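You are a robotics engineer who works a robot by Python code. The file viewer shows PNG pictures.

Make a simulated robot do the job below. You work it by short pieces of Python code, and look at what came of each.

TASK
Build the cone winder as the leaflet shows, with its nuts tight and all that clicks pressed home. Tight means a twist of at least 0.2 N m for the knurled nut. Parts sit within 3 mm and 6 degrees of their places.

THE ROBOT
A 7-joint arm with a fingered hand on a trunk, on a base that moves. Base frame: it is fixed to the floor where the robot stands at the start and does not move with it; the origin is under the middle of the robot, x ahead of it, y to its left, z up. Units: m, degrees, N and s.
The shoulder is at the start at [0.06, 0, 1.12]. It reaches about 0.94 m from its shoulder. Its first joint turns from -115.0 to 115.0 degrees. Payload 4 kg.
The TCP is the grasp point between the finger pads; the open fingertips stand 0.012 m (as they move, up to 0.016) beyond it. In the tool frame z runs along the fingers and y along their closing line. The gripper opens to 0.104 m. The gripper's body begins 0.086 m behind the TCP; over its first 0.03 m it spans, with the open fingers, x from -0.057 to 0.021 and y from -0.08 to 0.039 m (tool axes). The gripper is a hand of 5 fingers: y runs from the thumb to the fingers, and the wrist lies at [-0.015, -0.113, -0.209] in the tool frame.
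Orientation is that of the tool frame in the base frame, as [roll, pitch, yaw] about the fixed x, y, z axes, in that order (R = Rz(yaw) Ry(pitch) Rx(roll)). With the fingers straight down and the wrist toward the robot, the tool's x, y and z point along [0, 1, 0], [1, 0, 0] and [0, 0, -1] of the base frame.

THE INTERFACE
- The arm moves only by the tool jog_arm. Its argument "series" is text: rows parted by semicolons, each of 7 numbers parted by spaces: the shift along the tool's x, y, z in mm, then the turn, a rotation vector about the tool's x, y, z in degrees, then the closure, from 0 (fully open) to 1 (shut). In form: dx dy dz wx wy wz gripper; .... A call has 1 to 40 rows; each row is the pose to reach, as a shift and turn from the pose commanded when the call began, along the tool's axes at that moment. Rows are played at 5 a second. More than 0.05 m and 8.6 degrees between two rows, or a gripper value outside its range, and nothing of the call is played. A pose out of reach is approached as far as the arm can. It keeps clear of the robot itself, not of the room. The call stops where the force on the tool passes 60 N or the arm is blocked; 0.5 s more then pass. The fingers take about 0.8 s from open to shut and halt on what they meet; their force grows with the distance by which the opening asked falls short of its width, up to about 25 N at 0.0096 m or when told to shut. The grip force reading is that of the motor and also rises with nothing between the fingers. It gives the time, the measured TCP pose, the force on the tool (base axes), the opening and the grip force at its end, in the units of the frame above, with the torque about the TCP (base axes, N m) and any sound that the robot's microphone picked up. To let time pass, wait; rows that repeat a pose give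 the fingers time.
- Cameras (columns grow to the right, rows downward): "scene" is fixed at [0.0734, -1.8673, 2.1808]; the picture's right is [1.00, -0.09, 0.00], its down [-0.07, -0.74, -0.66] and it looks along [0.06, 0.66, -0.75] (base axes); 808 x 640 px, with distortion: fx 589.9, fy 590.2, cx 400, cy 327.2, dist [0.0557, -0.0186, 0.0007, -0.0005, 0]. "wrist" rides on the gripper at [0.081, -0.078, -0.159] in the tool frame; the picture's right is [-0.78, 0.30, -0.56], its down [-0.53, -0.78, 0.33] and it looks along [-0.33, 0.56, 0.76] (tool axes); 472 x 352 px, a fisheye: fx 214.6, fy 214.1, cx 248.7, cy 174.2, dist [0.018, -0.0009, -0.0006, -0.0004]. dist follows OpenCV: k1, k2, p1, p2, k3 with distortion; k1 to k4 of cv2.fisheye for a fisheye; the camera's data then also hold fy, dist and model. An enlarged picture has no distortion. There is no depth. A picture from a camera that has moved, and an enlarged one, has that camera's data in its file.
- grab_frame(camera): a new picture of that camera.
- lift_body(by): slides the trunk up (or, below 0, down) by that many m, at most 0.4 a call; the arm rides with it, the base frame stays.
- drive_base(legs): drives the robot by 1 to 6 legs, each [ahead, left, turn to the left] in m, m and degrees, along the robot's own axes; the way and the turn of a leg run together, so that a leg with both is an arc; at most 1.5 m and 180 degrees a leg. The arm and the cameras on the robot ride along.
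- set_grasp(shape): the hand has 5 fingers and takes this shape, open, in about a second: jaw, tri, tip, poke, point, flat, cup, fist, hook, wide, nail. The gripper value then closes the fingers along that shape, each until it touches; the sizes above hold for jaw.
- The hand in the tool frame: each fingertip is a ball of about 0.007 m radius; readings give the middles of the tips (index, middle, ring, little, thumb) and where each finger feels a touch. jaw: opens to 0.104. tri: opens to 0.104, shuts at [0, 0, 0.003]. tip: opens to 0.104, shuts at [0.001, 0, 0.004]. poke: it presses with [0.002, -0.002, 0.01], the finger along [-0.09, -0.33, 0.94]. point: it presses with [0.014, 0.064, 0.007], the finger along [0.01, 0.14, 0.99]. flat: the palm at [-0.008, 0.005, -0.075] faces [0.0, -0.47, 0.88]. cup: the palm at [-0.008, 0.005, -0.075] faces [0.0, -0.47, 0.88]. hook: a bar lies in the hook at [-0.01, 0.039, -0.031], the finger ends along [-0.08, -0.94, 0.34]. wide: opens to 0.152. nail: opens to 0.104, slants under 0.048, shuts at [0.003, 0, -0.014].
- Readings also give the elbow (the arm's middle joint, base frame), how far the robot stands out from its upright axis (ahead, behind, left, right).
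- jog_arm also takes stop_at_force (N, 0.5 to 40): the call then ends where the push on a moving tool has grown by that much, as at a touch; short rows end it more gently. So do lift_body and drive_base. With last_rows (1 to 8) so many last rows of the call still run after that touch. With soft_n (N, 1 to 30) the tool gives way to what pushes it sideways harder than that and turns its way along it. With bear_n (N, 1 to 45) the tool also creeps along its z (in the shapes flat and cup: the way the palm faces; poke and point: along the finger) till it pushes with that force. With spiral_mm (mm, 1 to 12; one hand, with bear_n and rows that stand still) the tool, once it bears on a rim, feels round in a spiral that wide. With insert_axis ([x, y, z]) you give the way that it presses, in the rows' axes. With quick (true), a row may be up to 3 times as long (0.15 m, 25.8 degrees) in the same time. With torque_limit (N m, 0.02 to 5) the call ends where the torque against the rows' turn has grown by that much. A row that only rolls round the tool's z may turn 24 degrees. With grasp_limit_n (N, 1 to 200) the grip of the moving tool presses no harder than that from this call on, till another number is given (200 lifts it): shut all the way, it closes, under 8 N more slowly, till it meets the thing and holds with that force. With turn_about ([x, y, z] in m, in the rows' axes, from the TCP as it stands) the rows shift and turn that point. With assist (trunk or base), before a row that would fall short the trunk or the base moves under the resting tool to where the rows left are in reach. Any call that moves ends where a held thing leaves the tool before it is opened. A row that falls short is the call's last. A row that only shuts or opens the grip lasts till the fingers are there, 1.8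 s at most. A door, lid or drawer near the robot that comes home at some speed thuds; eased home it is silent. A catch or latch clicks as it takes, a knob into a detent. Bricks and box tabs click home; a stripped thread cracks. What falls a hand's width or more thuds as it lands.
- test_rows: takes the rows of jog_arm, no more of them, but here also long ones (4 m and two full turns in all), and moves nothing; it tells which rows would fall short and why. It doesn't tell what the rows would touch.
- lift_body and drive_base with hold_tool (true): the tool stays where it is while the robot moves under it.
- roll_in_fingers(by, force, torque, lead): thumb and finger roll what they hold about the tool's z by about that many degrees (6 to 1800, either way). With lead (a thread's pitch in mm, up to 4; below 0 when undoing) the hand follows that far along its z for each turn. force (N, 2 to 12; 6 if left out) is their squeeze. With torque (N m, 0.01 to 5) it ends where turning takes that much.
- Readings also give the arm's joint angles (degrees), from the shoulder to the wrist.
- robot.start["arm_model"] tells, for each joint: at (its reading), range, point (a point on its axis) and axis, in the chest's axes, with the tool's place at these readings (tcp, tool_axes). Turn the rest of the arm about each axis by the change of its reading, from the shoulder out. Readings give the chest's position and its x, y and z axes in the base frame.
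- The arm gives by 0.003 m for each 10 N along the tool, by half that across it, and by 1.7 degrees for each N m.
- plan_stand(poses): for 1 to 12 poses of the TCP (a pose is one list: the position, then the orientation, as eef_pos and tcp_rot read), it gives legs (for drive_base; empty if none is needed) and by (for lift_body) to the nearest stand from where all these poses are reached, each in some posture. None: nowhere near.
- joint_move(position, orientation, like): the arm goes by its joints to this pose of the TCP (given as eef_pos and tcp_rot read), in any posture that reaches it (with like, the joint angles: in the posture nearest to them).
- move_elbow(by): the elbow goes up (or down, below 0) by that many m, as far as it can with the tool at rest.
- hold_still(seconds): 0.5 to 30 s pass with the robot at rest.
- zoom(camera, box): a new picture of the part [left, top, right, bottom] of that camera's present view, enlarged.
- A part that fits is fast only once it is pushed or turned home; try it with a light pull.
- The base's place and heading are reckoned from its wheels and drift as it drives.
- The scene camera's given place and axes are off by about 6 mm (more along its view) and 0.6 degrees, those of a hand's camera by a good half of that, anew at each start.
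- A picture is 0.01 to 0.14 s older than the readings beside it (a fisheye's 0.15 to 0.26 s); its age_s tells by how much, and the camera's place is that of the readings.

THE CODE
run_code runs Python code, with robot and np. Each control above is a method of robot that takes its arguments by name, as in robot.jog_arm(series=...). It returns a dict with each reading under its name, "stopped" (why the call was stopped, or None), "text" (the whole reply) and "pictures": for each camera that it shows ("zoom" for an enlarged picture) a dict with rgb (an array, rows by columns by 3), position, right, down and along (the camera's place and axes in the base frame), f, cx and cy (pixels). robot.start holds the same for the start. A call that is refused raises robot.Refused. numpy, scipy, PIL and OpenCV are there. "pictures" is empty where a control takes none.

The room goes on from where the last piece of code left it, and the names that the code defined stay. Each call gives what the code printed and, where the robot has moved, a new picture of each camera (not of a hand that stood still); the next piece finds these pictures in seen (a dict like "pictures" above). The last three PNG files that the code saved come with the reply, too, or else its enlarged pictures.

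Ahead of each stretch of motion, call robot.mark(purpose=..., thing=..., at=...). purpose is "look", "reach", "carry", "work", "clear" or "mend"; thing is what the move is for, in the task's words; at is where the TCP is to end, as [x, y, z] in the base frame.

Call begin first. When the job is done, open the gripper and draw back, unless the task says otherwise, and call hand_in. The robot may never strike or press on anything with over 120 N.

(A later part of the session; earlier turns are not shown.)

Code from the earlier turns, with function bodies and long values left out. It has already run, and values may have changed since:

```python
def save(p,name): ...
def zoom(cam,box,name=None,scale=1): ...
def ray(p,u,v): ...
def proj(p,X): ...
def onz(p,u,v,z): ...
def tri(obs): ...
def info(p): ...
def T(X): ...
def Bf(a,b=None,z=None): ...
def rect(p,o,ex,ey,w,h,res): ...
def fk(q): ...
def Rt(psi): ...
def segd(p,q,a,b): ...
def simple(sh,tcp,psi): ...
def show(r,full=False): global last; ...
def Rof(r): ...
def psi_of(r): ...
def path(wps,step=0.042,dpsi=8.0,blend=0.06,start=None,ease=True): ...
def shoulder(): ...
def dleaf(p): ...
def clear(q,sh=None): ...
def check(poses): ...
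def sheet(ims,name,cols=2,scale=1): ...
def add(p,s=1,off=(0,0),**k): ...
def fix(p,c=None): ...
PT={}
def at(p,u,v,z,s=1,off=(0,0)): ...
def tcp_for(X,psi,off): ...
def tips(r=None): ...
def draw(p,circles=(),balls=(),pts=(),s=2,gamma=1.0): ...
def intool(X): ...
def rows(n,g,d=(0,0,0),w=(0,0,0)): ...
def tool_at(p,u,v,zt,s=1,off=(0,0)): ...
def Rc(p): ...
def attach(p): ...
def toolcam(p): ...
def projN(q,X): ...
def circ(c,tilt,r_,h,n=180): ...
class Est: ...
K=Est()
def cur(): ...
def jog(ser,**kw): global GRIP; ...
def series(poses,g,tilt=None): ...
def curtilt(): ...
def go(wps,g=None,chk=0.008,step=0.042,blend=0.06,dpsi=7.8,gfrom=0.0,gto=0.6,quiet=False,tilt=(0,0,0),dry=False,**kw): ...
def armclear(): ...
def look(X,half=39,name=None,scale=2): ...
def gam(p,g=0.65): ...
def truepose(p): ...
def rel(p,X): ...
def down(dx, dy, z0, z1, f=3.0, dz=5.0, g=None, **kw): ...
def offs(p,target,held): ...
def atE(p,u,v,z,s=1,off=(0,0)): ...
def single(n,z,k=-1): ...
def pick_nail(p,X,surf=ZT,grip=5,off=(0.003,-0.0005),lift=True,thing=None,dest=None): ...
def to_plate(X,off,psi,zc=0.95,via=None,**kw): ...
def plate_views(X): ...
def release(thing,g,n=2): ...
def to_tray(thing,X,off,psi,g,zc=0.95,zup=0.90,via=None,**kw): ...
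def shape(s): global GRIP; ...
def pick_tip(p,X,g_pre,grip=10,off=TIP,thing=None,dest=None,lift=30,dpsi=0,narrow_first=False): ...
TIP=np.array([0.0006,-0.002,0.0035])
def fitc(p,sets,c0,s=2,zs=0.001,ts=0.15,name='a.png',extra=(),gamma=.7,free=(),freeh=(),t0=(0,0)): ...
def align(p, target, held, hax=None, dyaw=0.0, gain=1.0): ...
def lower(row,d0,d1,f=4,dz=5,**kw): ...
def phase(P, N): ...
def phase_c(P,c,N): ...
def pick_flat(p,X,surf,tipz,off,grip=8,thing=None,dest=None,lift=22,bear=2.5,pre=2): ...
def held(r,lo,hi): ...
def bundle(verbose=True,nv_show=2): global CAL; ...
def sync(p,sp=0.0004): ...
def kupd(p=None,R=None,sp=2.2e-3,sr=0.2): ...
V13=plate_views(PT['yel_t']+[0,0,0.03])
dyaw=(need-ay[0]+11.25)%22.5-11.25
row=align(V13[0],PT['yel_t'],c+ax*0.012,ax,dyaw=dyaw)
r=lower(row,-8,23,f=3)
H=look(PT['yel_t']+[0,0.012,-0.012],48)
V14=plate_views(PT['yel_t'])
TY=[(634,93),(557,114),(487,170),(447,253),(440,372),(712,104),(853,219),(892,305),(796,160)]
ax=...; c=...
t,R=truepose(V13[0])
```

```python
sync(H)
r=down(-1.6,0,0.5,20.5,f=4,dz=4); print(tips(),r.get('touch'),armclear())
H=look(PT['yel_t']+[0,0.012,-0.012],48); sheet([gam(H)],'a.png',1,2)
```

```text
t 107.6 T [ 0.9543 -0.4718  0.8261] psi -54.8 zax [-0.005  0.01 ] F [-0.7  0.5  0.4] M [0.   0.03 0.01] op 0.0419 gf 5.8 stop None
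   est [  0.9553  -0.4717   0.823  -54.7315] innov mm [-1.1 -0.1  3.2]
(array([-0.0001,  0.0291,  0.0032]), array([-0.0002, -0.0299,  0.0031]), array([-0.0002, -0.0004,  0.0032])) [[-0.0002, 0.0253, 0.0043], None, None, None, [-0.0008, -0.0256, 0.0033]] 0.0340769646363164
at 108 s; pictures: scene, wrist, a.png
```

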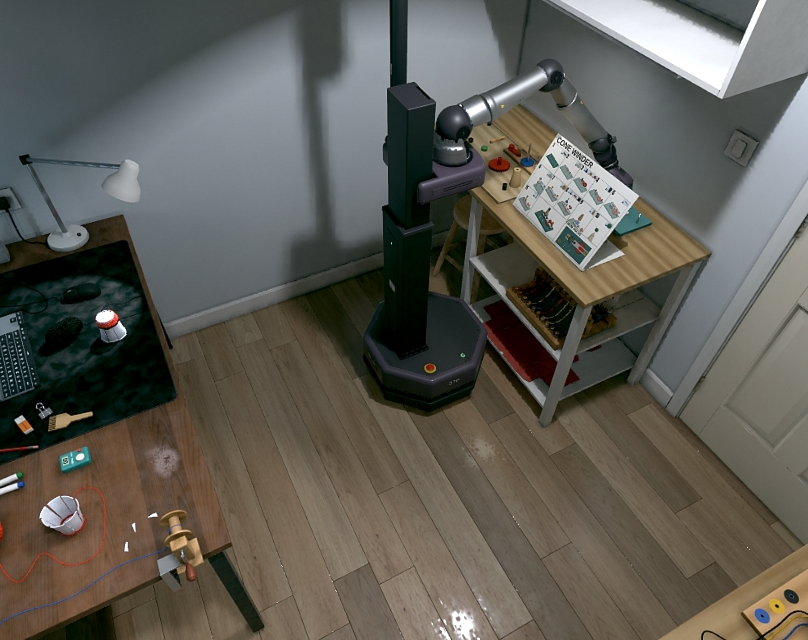

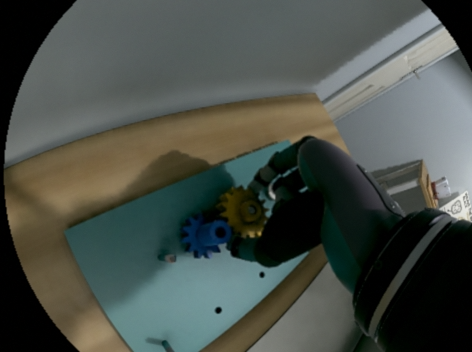

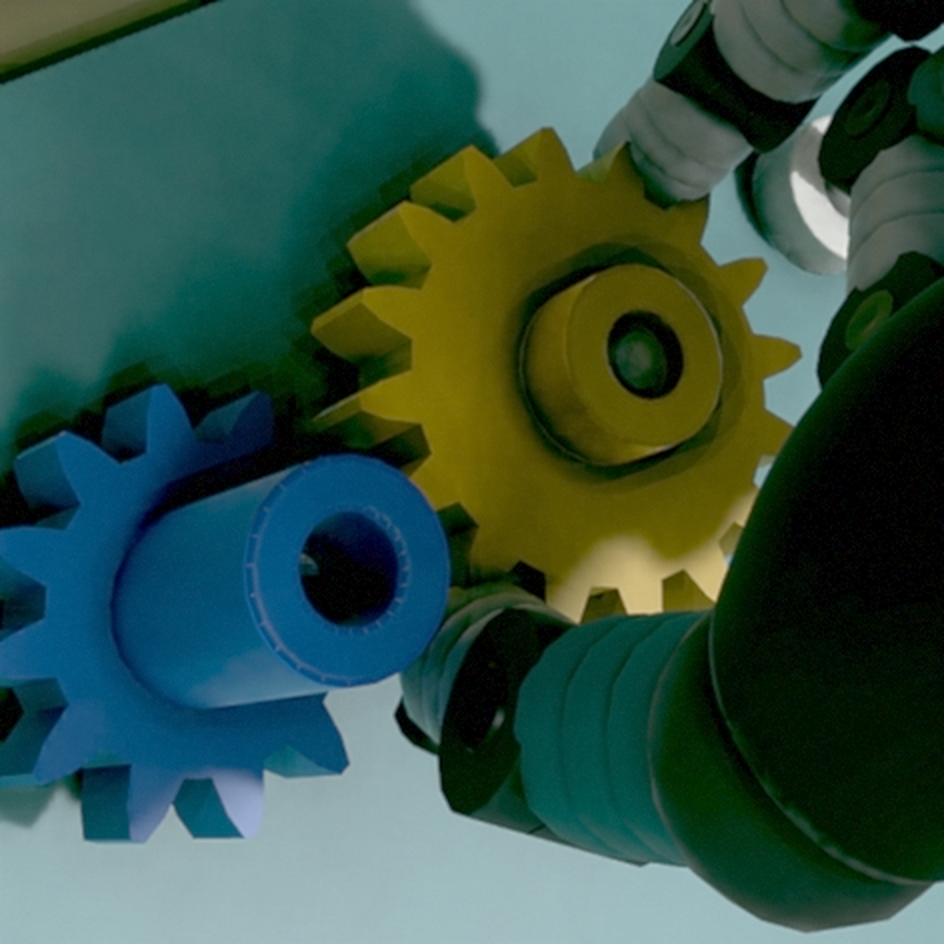

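```python
r=down(0,0,2,6,f=2.5,dz=2); print(tips(),r.get('touch'),armclear())
release('yellow gear',0.46)
H=look(PT['yel_t']+[0,0.012,-0.012],48); sheet([gam(H)],'a.png',1,2)
```

```text
t 109.0 T [ 0.9543 -0.4705  0.822 ] psi -54.7 zax [-0.003  0.011] F [ 0.7 -1.1 -0.5] M [0.05 0.01 0.06] op 0.0419 gf 5.9 stop stopped in row 3: the force on the tool changed by as much as was asked; the commanded pose now lies on the row's line, as far along as the tool got
   est [  0.9553  -0.4715   0.8219 -54.7254] innov mm [-1.1  1.1  4.9]
(array([-0.0001,  0.0291,  0.0032]), array([-0.0009, -0.03  ,  0.0027]), array([-0.0005, -0.0004,  0.003 ])) [[-0.0007, 0.0257, 0.0044], None, None, None, [0.0002, -0.0264, 0.0036]] 0.034012493542385995
t 110.5 T [ 0.9541 -0.4696  0.8221] psi -54.8 zax [-0.003  0.011] F [0.5 0.  0. ] M [-0.01 -0.04  0.02] op 0.0599 gf 0.0 stop None
   est [  0.9552  -0.4713   0.822  -54.7568] innov mm [-1.2  2.   0.2]
at 111 s; pictures: scene, wrist, a.png
```

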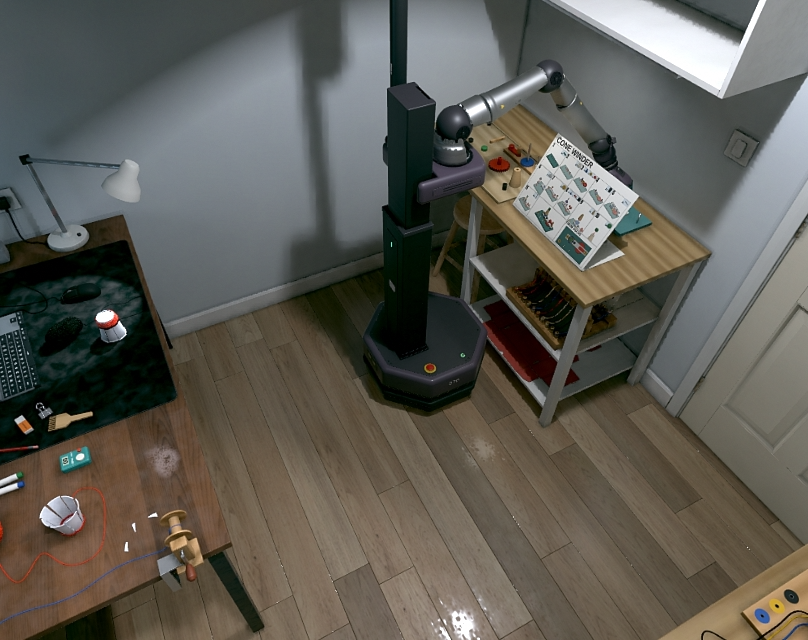

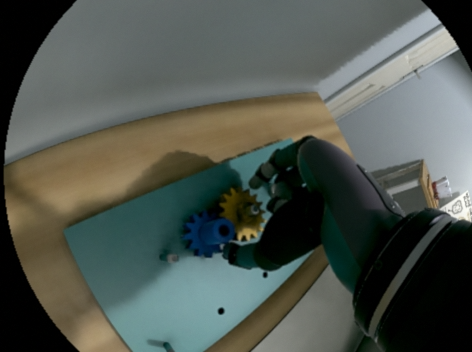

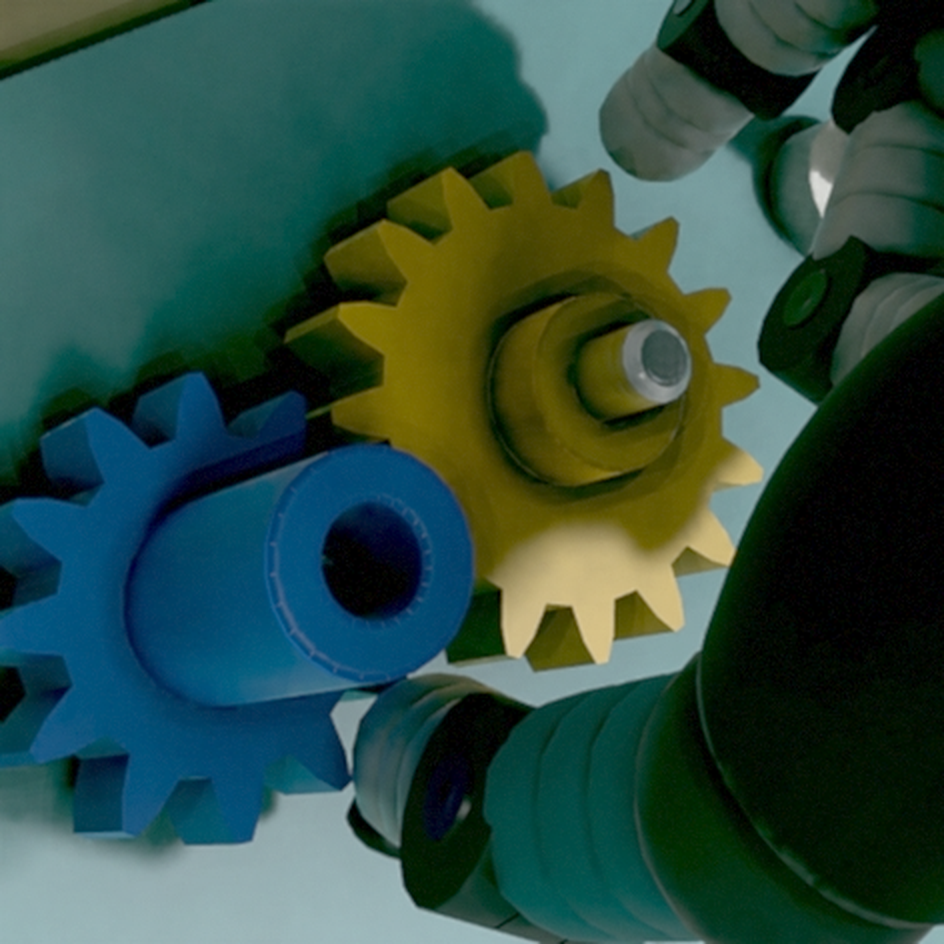

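```python
Hy=H
Py=[at(H,u,v,0.814+(H['tcp'][2]-0.8215),2) for u,v in [(528,152),(606,171),(675,219),(728,291),(760,383),(761,477),(678,626),(601,661),(512,656),(452,169),(384,222),(338,310)]]; print(phase(Py,16))
to_tray('red gear',(0.7092,-0.0524,0.856),TIP,-60,0.64,zup=0.905,zc=0.95,via=[(0.90,-0.17,0.95,-57)],gfrom=0.25)
V15=[look((0.7092,-0.0524,0.81),56),look((0.648,0.04,0.794)),look((0.81,-0.0,0.82)),look((0.8117,-0.1004,0.86)),look((0.72,-0.21,0.83))]
sheet([gam(V15[0],.8)],'a.png',1,2); sheet([gam(p,.8) for p in V15[1:]],'b.png')
```

```text
(array([ 0.9547, -0.4722]), np.float64(0.02656576934109925), np.float64(-0.5099846291227207), np.float64(0.9893071278434528))
rows 17 min leaf/back/left/cup/reach [0.045 0.076 0.303 0.079 0.103] [ 0  0 16  4  0]
t 115.1 T [ 0.7122 -0.0515  0.8598] psi -60.1 zax [-0.001 -0.002] F [ 0.8 -0.9  0.9] M [-0.03 -0.04  0.06] op 0.0384 gf 0.0 stop None
   est [  0.7104  -0.0536   0.8596 -60.0361] innov mm [2.5 2.9 0.3]
   q [-57.5, 63.6, -15.4, 87.3, -29.3, 46.8, 132.4] elbow [ 0.4735 -0.0517  1.3631] ideal [ 0.5208 -0.0888  1.3724] armclear 0.305
at 115 s; pictures: scene, wrist, a.png, b.png
```

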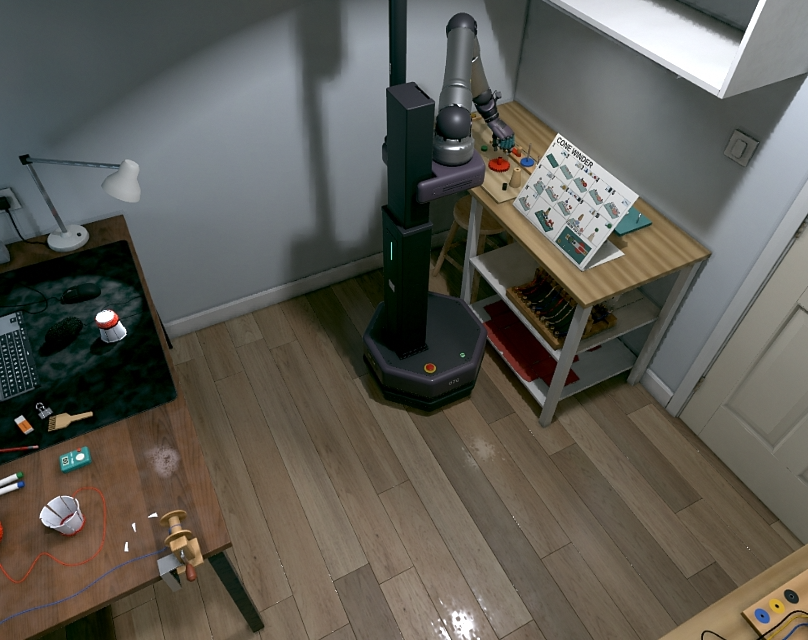

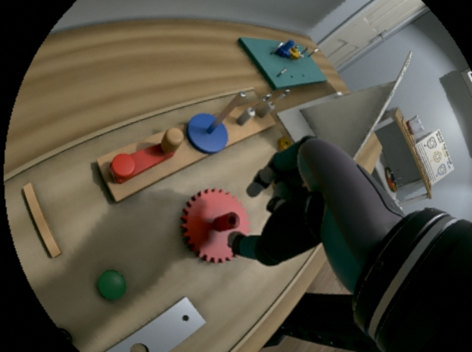

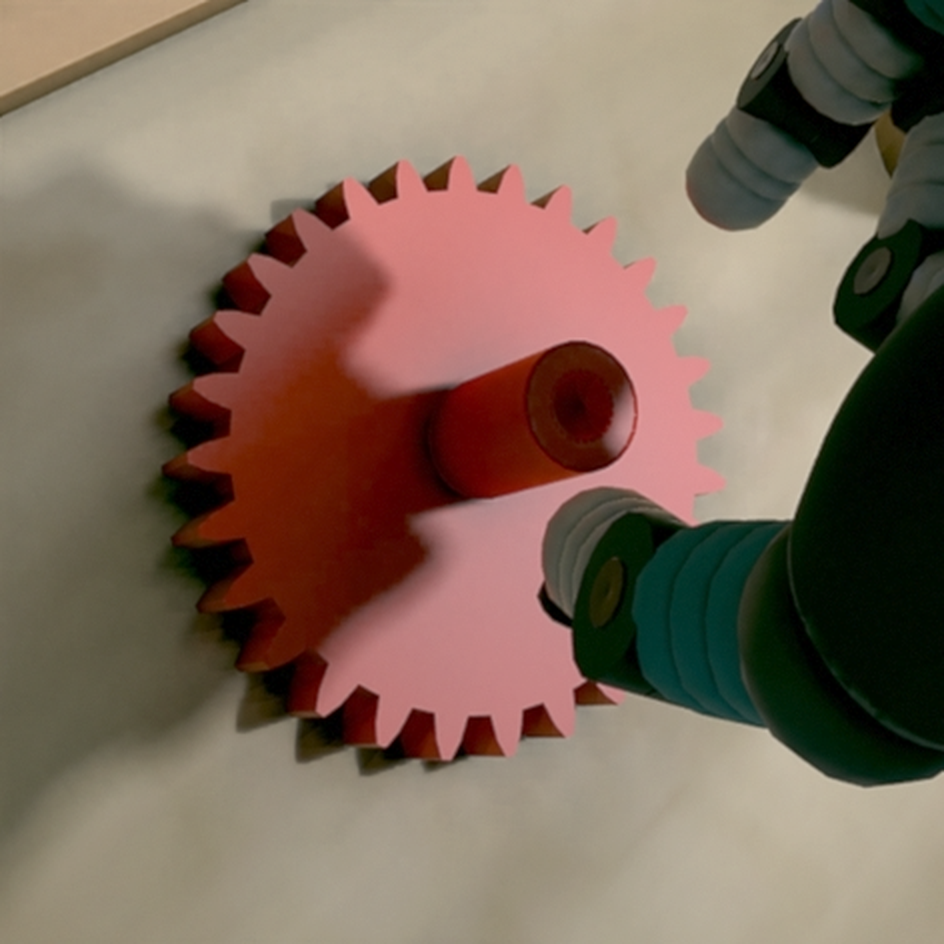

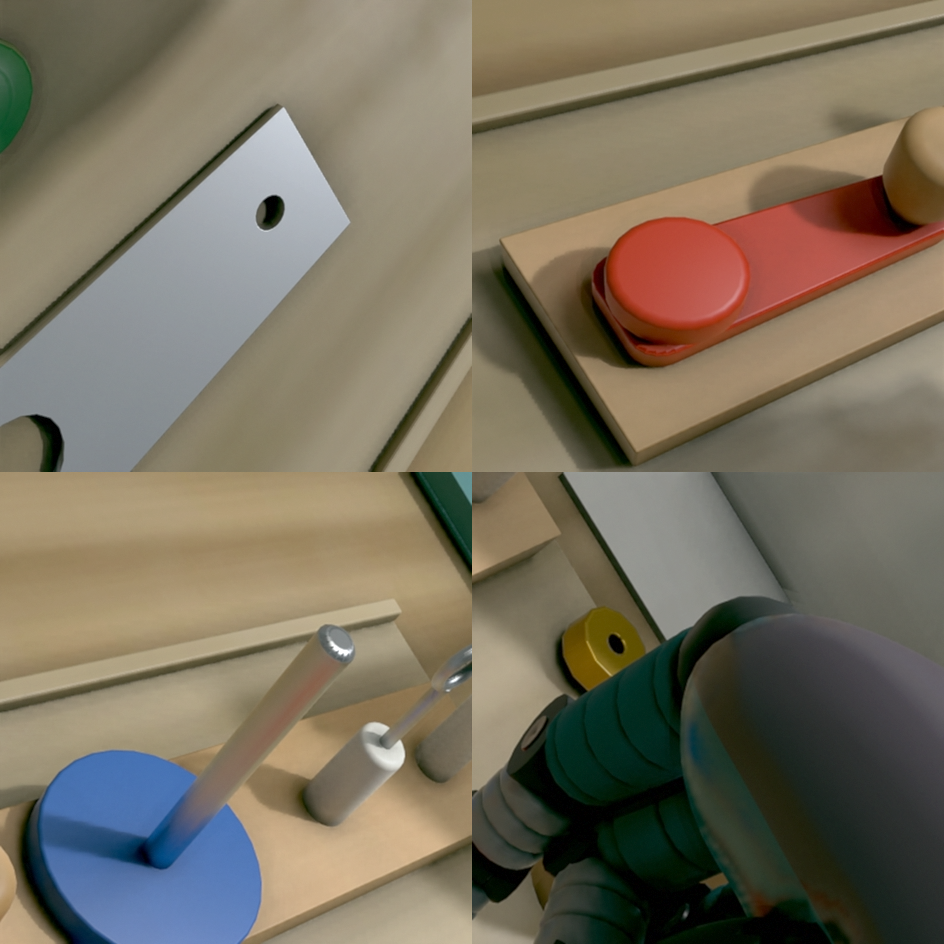

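```python
add(V15[0],2,redtop=(582,405)); add(V15[1],bh5=(270,212),bc1=(286,108),bc2=(350,222)); add(V15[2],off=(472,0),crankhub=(678,272),rk1=(501,240),rk2=(637,455)); add(V15[3],off=(0,472),spindle=(338,641)); add(V15[4],off=(472,472),nut1=(616,643))
bundle(['redtop','spindle'],1)
TR=[(460,157),(516,166),(567,187),(613,219),(653,259),(686,308),(710,362),(723,423),(723,485),(567,736),(508,755),(447,760),(384,746),(323,715),(406,160),(349,180),(297,210),(251,257),(216,317),(194,384),(188,458)]
pr=phase([atE(V15[0],u,v,0.799,2) for u,v in TR],28); print(pr)
ay=-0.5; fy=((ay+90)/22.5)%1; need=90+((0.5-fy)%1)*360/28; dyaw=(need-pr[2]+180/28)%(360/28)-180/28; print('dyaw',dyaw)
sync(V15[0]); X=PT['redtop'].copy(); X[2]=0.819
r=pick_tip(V15[0],X,0.66,grip=12,off=(0.0006,-0.001,0.0035),lift=0)
if held(r,0.010,0.018):
    robot.mark(purpose='carry',thing='red gear',at=Bf(0.955,-0.538,0.838).tolist())
    r=jog('0 0 -6 0 0 0 1; 0 0 -18 0 0 0 1; 0 0 -32 0 0 0 1'); print(tips(),r.get('touch'))
H=look(T(K.p+[0,0,-0.02]),58); sheet([gam(H)],'a.png',1,2)
```

```text
cal mm [ 1.2872 -1.9575 -0.7835] deg [ 0.0093 -0.0372 -0.1421] sd [0.47 0.52 0.67] [0.06 0.09 0.09] rms mm 0.25 tool [0.95 0.41 0.49 0.62] cost 58.3
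  view [ 0.7116 -0.0526  0.8594] E mm [ 0.4  0.3 -0.5] deg [-0.01  0.03 -0.02] res [0.1 0.2 0.4 0.2 0.  0.2]
  redtop [ 0.7089 -0.052   0.8287] [0.6 0.7 0.7] [0.2 0.1 0.1 0.1]
  spindle [ 0.8115 -0.1003  0.8888] [0.7 0.7 0.8] [0.1 0.1 0. ]
(array([ 0.7087, -0.0519]), np.float64(0.044375392975460635), np.float64(-4.435721049390046), np.float64(0.9877330255322013))
dyaw -1.7071360934671116
shift tool mm [-3.13 -0.79] gap 36.4
t 116.3 T [ 0.7064 -0.0536  0.8248] psi -60.1 zax [-0.001 -0.002] F [ 0.1  0.1 -0.7] M [ 0.02 -0.02  0.  ] op 0.0374 gf 0.3 stop None
   est [  0.7087  -0.0532   0.8226 -60.1033] innov mm [-2.4 -0.4  2.3]
    (array([-0.0004,  0.0254,  0.0041]), array([ 0.    , -0.0263,  0.0033]), array([-0.0002, -0.0005,  0.0037])) None
t 118.5 T [ 0.7067 -0.0537  0.8247] psi -60.1 zax [-0.001 -0.002] F [ 0.2 -0.3  0.6] M [-0.05  0.01 -0.03] op 0.0137 gf 7.0 stop None
   est [  0.7086  -0.0532   0.8227 -60.1028] innov mm [-2.  -0.5  2.1]
    (array([-0.0004,  0.0136,  0.0043]), array([-0.0003, -0.0112,  0.003 ]), array([-0.0003,  0.0012,  0.0037])) [[0.0019, 0.0101, 0.0039], None, None, None, [0.0026, -0.007, 0.0031]]
t 119.8 T [ 0.7057 -0.0552  0.8548] psi -60.1 zax [-0.001 -0.002] F [ 0.5  0.8 -1.2] M [ 0.   -0.02 -0.03] op 0.0126 gf 12.4 stop None
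   est [  0.7085  -0.0533   0.8547 -60.1023] innov mm [-3.  -2.   0.1]
(array([0.0017, 0.015 , 0.0044]), array([ 0.0002, -0.0113,  0.0028]), array([0.0009, 0.0019, 0.0036])) [[0.0027, 0.0096, 0.0037], None, None, None, [0.0017, -0.0072, 0.0032]]
at 120 s; pictures: scene, wrist, a.png
```

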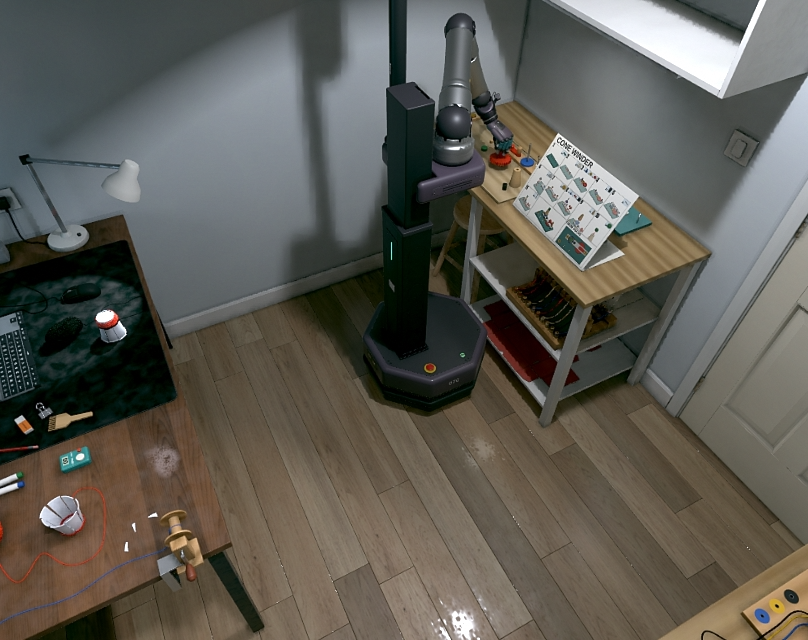

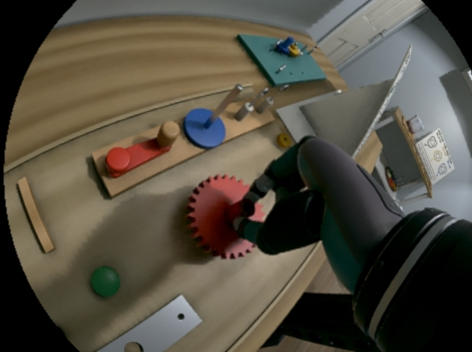

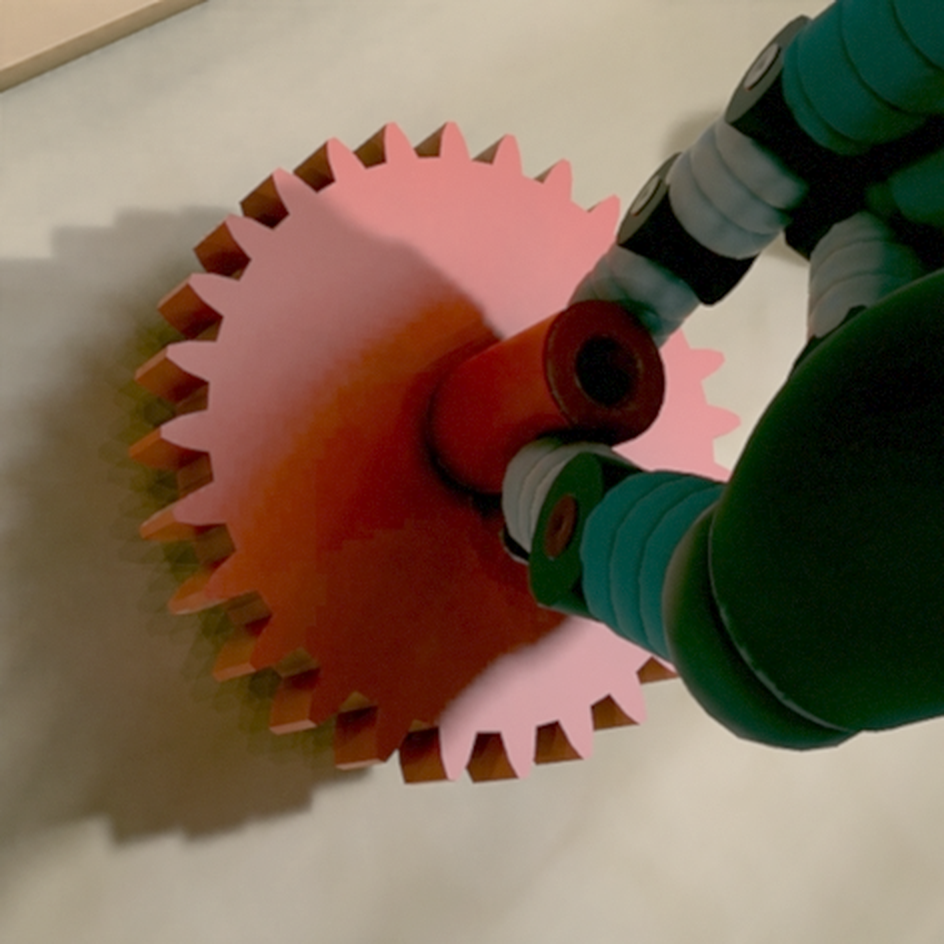

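```python
TR=[(452,122),(512,135),(567,160),(617,198),(724,357),(739,421),(641,723),(588,757),(524,777),(453,779),(392,123),(334,139),(279,170),(230,216),(192,276),(167,349),(161,429),(174,513)]
c,ax=fitc(H,[(0.0444,0.03,TR),(0.0444,0.042,[(194,248),(158,305),(135,375),(128,453),(140,533),(169,607),(214,675),(271,728),(337,766),(405,781),(472,781)]),(0.009,0,[(595,300),(560,315),(544,360),(555,405),(620,443),(650,425),(664,385),(655,340),(630,310)])],np.array([0.002,0.001,-0.005]),zs=0.001,name=None)
OFFr=c+ax*0.042
t,R=H['tcp'],H['R']; Pr=np.array([T(t+R@tool_at(H,u,v,c[2]+.03,2)) for u,v in TR]); pr=phase(Pr,28); print(pr)
dyaw=(need-pr[2]+180/28)%(360/28)-180/28; print('dyaw',dyaw)
r=to_plate(PT['red_t']+[0,0,0.012],OFFr,cur()[3]+dyaw,zc=0.98)
V16=[look(PT['red_t']+[0,0,0.03],58),look((0.955,-0.45,0.82)),look((0.93,-0.39,0.81),45),look((0.8835,-0.44,0.794),45),look((1.010,-0.622,0.794))]; sheet([gam(V16[0])],'a.png',1,2); sheet([gam(p) for p in V16[1:]],'b.png')
```

```text
centre mm [ 4.03  1.56 -5.22] axis [-0.019 -0.033  0.999] rms px 0.57 r,h [(44.4, 30.0), (44.4, 42.0), (9.0, 0.0)]
(array([ 0.7091, -0.0536]), np.float64(0.044300176642000866), np.float64(-4.879211476924341), np.float64(0.9113118948118955))
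dyaw -1.2636456659328115
rows 19 min leaf/back/left/cup/reach [0.076 0.066 0.303 0.066 0.094] [18 18  0 12 18]
t 124.9 T [ 0.9486 -0.5395  0.8841] psi -61.2 zax [-0.002  0.001] F [ 0.4 -0.8 -0.5] M [0.02 0.02 0.02] op 0.012 gf 12.2 stop None
   est [  0.9513  -0.5391   0.8849 -61.3034] innov mm [-3.8 -0.6 -1.1]
   q [4.7, 70.6, -15.6, 62.4, -31.5, 28.3, 79.5] elbow [ 0.6353 -0.3425  1.3224] ideal [ 0.6289 -0.3892  1.3266] armclear 0.075
at 125 s; pictures: scene, wrist, a.png, b.png
```

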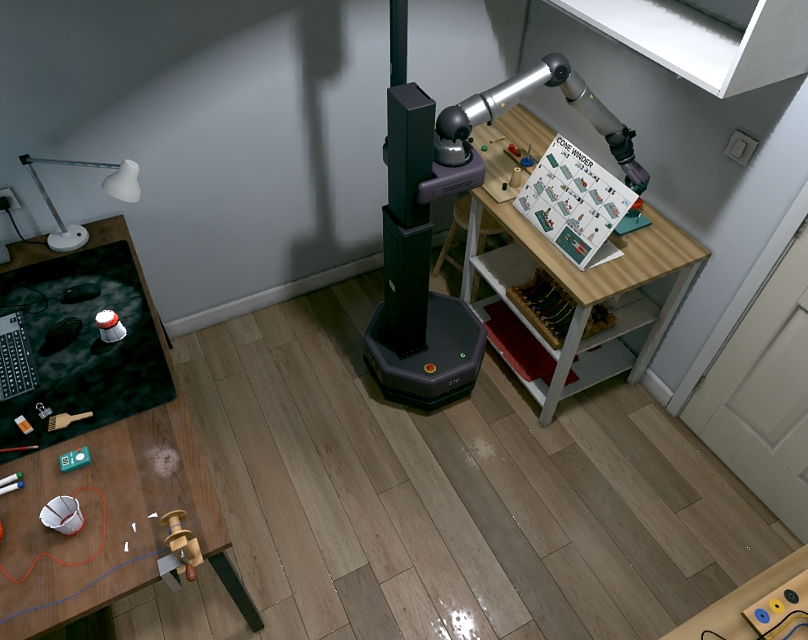

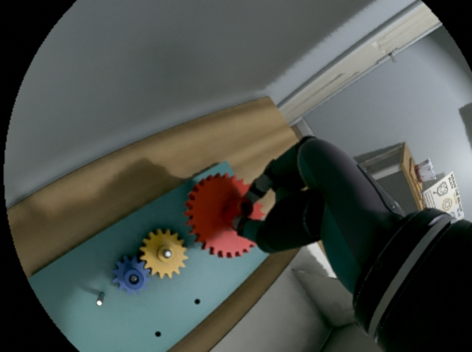

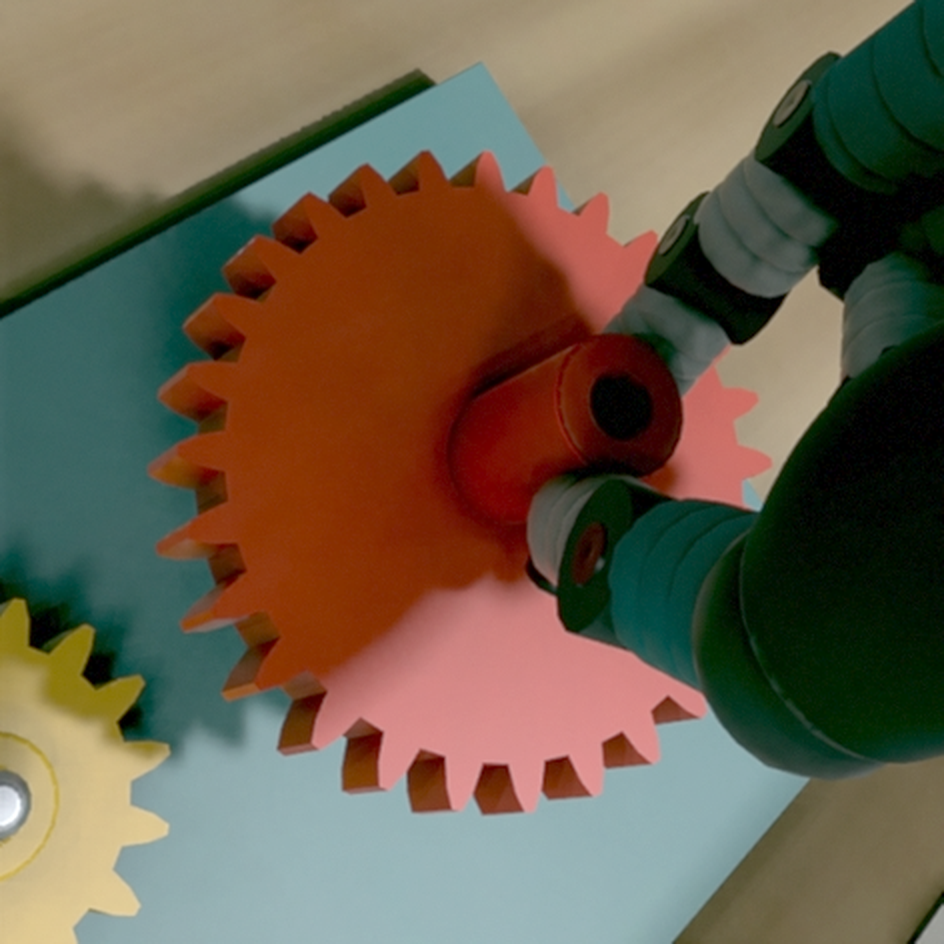

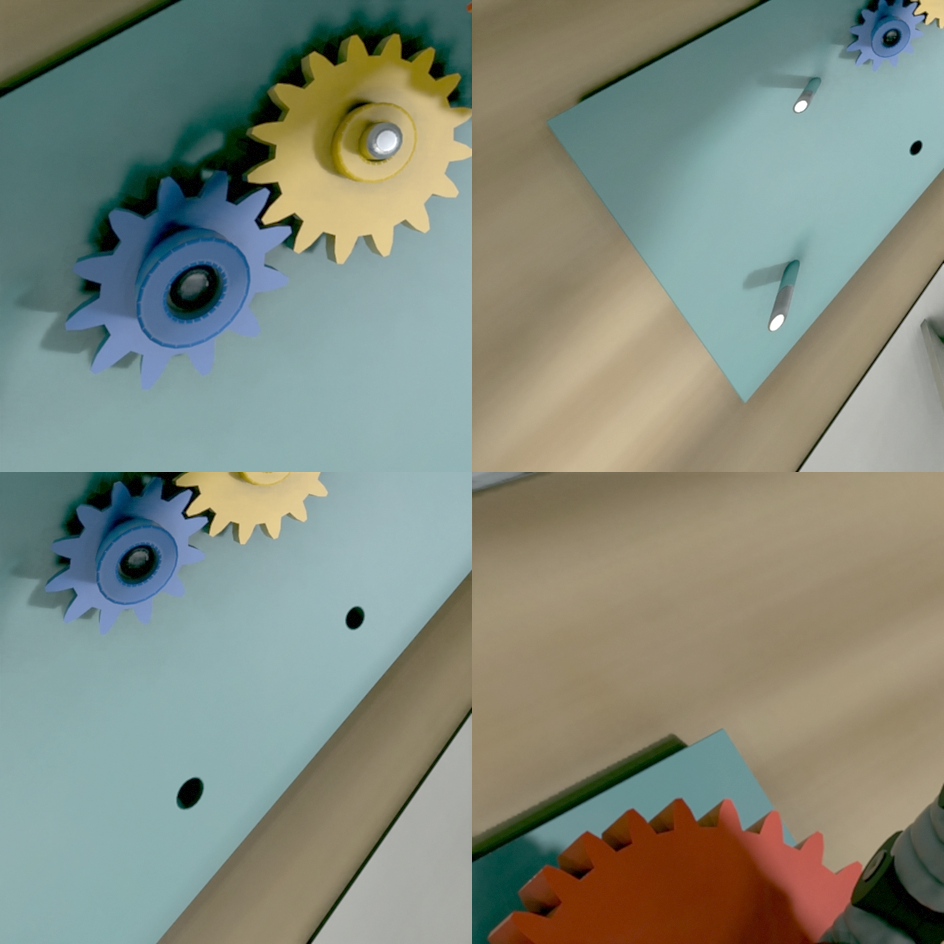

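```python
add(V16[1],yel_t=(385,141)); add(V16[2],off=(472,0),cBL=(548,122),cFL=(745,402),ten_t=(777,321),sL_t=(801,105)); add(V16[3],off=(0,472),h1=(190,793),h2=(355,618)); add(V16[4],off=(472,472),cBR=(723,729))
bundle(['red_t'],1)
ay=phase([atE(V16[1],u,v,0.814) for u,v in [(356,35),(395,34),(430,49),(458,75),(457,194),(426,232),(386,255),(341,263),(301,254),(268,221),(249,177),(253,131),(277,87),(314,53)]],16); print(ay)
TR=[(488,151),(548,167),(604,195),(655,234),(758,397),(771,462),(702,715),(654,763),(597,795),(529,811),(456,810),(387,789),(427,151),(368,165),(311,194),(260,236),(217,294),(189,366),(177,447),(187,536)]
c,ax=fitc(V16[0],[(0.0444,0.03,TR),(0.0444,0.042,[(222,270),(183,325),(158,395),(148,469),(157,549),(182,627),(223,695),(279,752),(344,791),(413,811),(483,813)]),(0.009,0,[(610,335),(573,350),(557,395),(568,440),(635,476),(667,458),(683,415),(672,372),(645,343)])],np.array([0.004,0.001,-0.005]),zs=0.001,name='a.png')
t,R=truepose(V16[0]); nrm=ax; 
def on_plane(p,u,v,c0,n,s=2):
    o,d=ray(toolcam(p),(u+.5)/s-.5,(v+.5)/s-.5); return o+d*((c0-o)@n)/(d@n)
pr=phase([T(t+R@on_plane(V16[0],u,v,c+ax*.03,ax)) for u,v in TR],28); print(pr)
fy=((ay[2]+90)/22.5)%1; need=90+((0.5-fy)%1)*360/28; dyaw=(need-pr[2]+180/28)%(360/28)-180/28; print('dyaw',dyaw)
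row=align(V16[0],PT['red_t'],c+ax*0.042,ax,dyaw=dyaw)
```

```text
cal mm [ 1.3142 -1.9059 -0.7622] deg [ 0.0148 -0.0403 -0.1293] sd [0.47 0.52 0.66] [0.06 0.08 0.09] rms mm 0.24 tool [0.95 0.4  0.5  0.62] cost 66.1
  view [ 0.9473 -0.5397  0.8848] E mm [ 2.1 -1.9 -0.1] deg [ 0.02 -0.05  0.13] res [0.1 0.2 0.2 0.2 0.4 0.2 0.2 0.1]
  red_t [ 0.955  -0.5374  0.8334] [0.7 0.8 0.8] [0.5 0.2 0.2 0.1 0. ]
(array([ 0.9544, -0.4719]), np.float64(0.026379827516386067), np.float64(0.1449115546490974), np.float64(0.9685993307698506))
centre mm [ 6.38  1.18 -4.93] axis [-0.037 -0.003  0.999] rms px 0.64 r,h [(44.4, 30.0), (44.4, 42.0), (9.0, 0.0)]
(array([ 0.9545, -0.54  ]), np.float64(0.044387311224603467), np.float64(4.060961818598586), np.float64(0.978342724591154))
dyaw 2.2848030073162118
gap 14.2 row at entry 0.61 -1.85 14.46 -0.20 2.16 -2.29 1.0000
at 125 s; pictures: a.png
```

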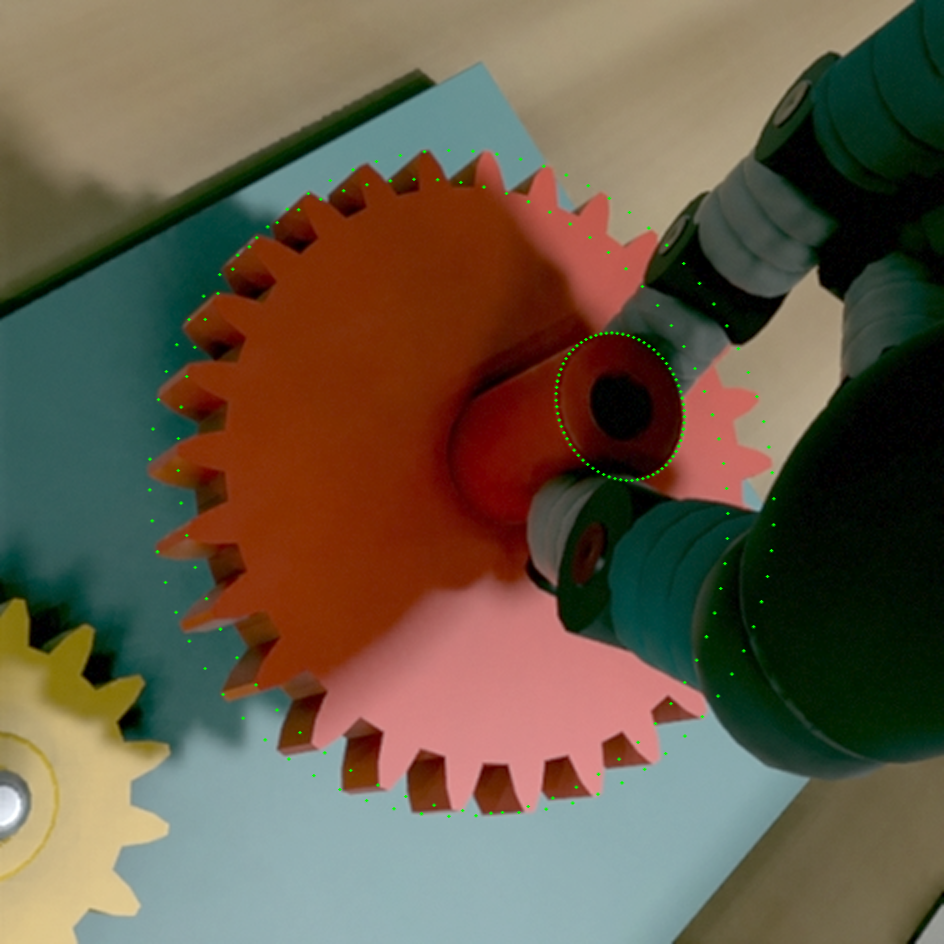

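```python
row=align(V16[0],PT['red_t'],c+ax*0.042+[0.0003,0,0],ax,dyaw=dyaw)
r=lower(row,-6,32,f=4,grasp_limit_n=7); print(tips(),r.get('touch'),armclear())
H=look(PT['red_t']+[0,0.012,-0.012],62); sheet([gam(H)],'a.png',1,2)
```

```text
gap 14.2 row at entry 0.31 -1.84 14.47 -0.20 2.16 -2.29 1.0000
t 127.2 T [ 0.9492 -0.5387  0.8407] psi -59.2 zax [0.032 0.011] F [-1.3 -0.9  1.7] M [-0.02 -0.02  0.02] op 0.0121 gf 6.9 stop None
   est [  0.9496  -0.5377   0.8388 -59.0216] innov mm [-0.5 -1.2  2.3]
(array([0.0001, 0.0138, 0.0034]), array([ 0.0006, -0.0109,  0.0023]), array([0.0003, 0.0014, 0.0029])) [[0.0013, 0.0097, 0.0044], None, None, None, [0.0013, -0.0059, 0.0028]] 0.03729104861391095
at 127 s; pictures: scene, wrist, a.png
```

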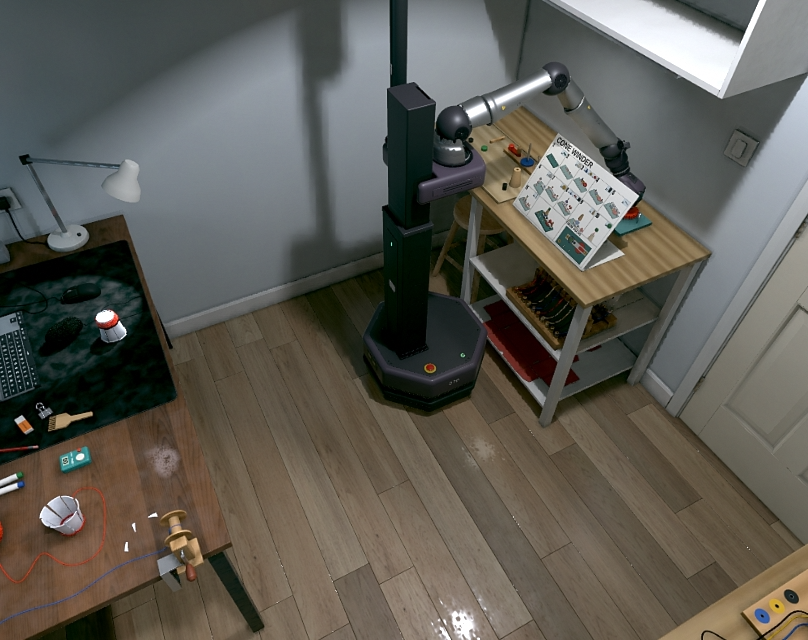

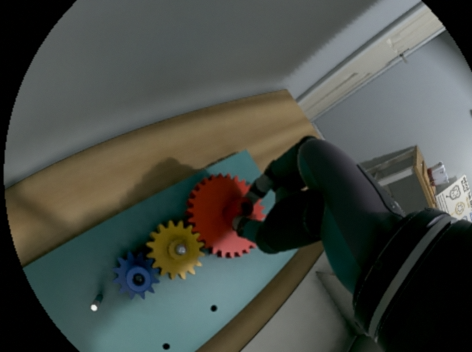

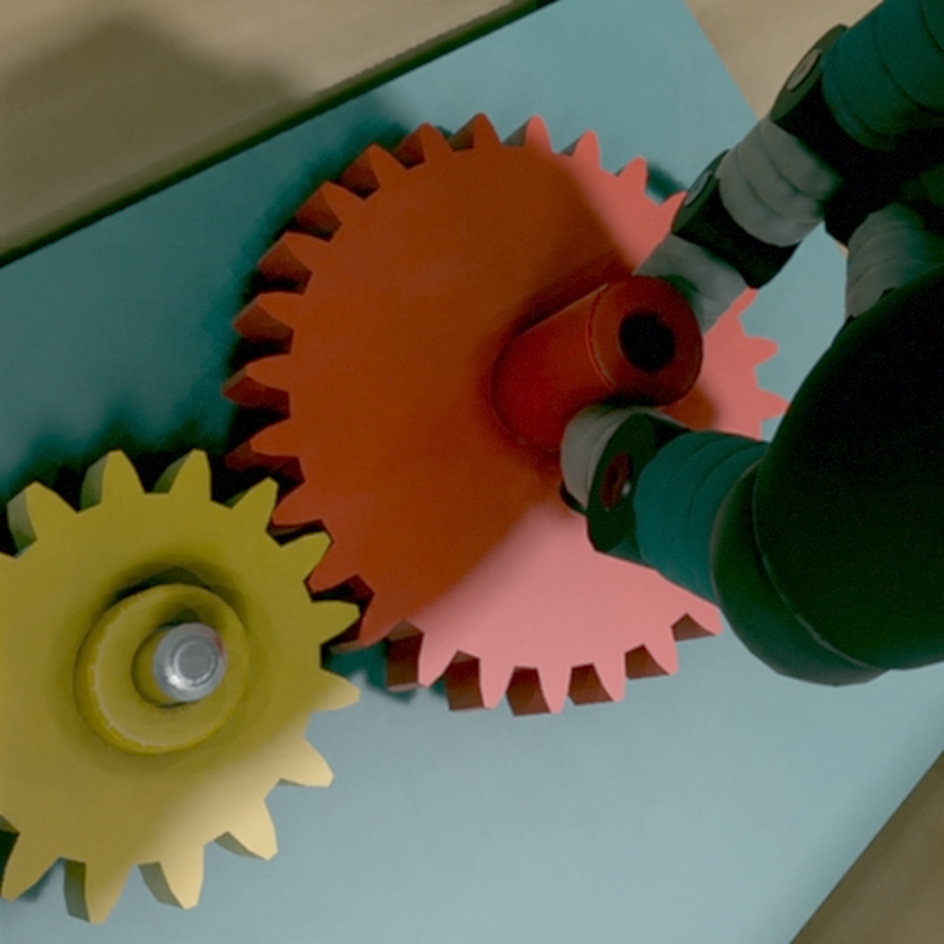

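```python
release('red gear',0.68)
TIP=np.array([0.0,-0.0005,0.0035])
to_tray('black sleeve',(0.642,-0.1936,0.836),TIP,-68,0.70,zup=0.905,zc=0.95,via=[(0.90,-0.19,0.955,-62),(0.70,-0.15,0.95,-66)],gfrom=0.25)
V17=[look((0.642,-0.1936,0.805)),look((0.696,-0.187,0.85)),look((0.7503,-0.2355,0.80)),look((0.8117,-0.14,0.86),45),look((0.648,0.04,0.794))]
sheet([gam(V17[0],.7)],'a.png',1,2); sheet([gam(p,.8) for p in V17[1:]],'b.png')
```

```text
t 128.9 T [ 0.9495 -0.5362  0.8384] psi -59.1 zax [0.031 0.013] F [0.3 0.5 0.7] M [-0.03  0.02  0.01] op 0.034 gf 0.0 stop None
   est [  0.9497  -0.5375   0.839  -59.1   ] innov mm [-0.2  1.5 -0.7]
rows 20 min leaf/back/left/cup/reach [0.035 0.073 0.405 0.077 0.095] [19  0 14  5  0]
t 134.3 T [ 0.6409 -0.1959  0.8419] psi -67.9 zax [-0.001  0.002] F [-0.9 -0.1  0. ] M [0.03 0.02 0.02] op 0.0312 gf 0.1 stop None
   est [  0.6418  -0.1946   0.8402 -67.9594] innov mm [-1.3 -1.9  2.4]
   q [-59.8, 61.5, -23.8, 113.1, -29.9, 26.2, 142.0] elbow [ 0.4595 -0.0499  1.3759] ideal [ 0.5407 -0.1304  1.3945] armclear 0.208
at 134 s; pictures: scene, wrist, a.png, b.png
```

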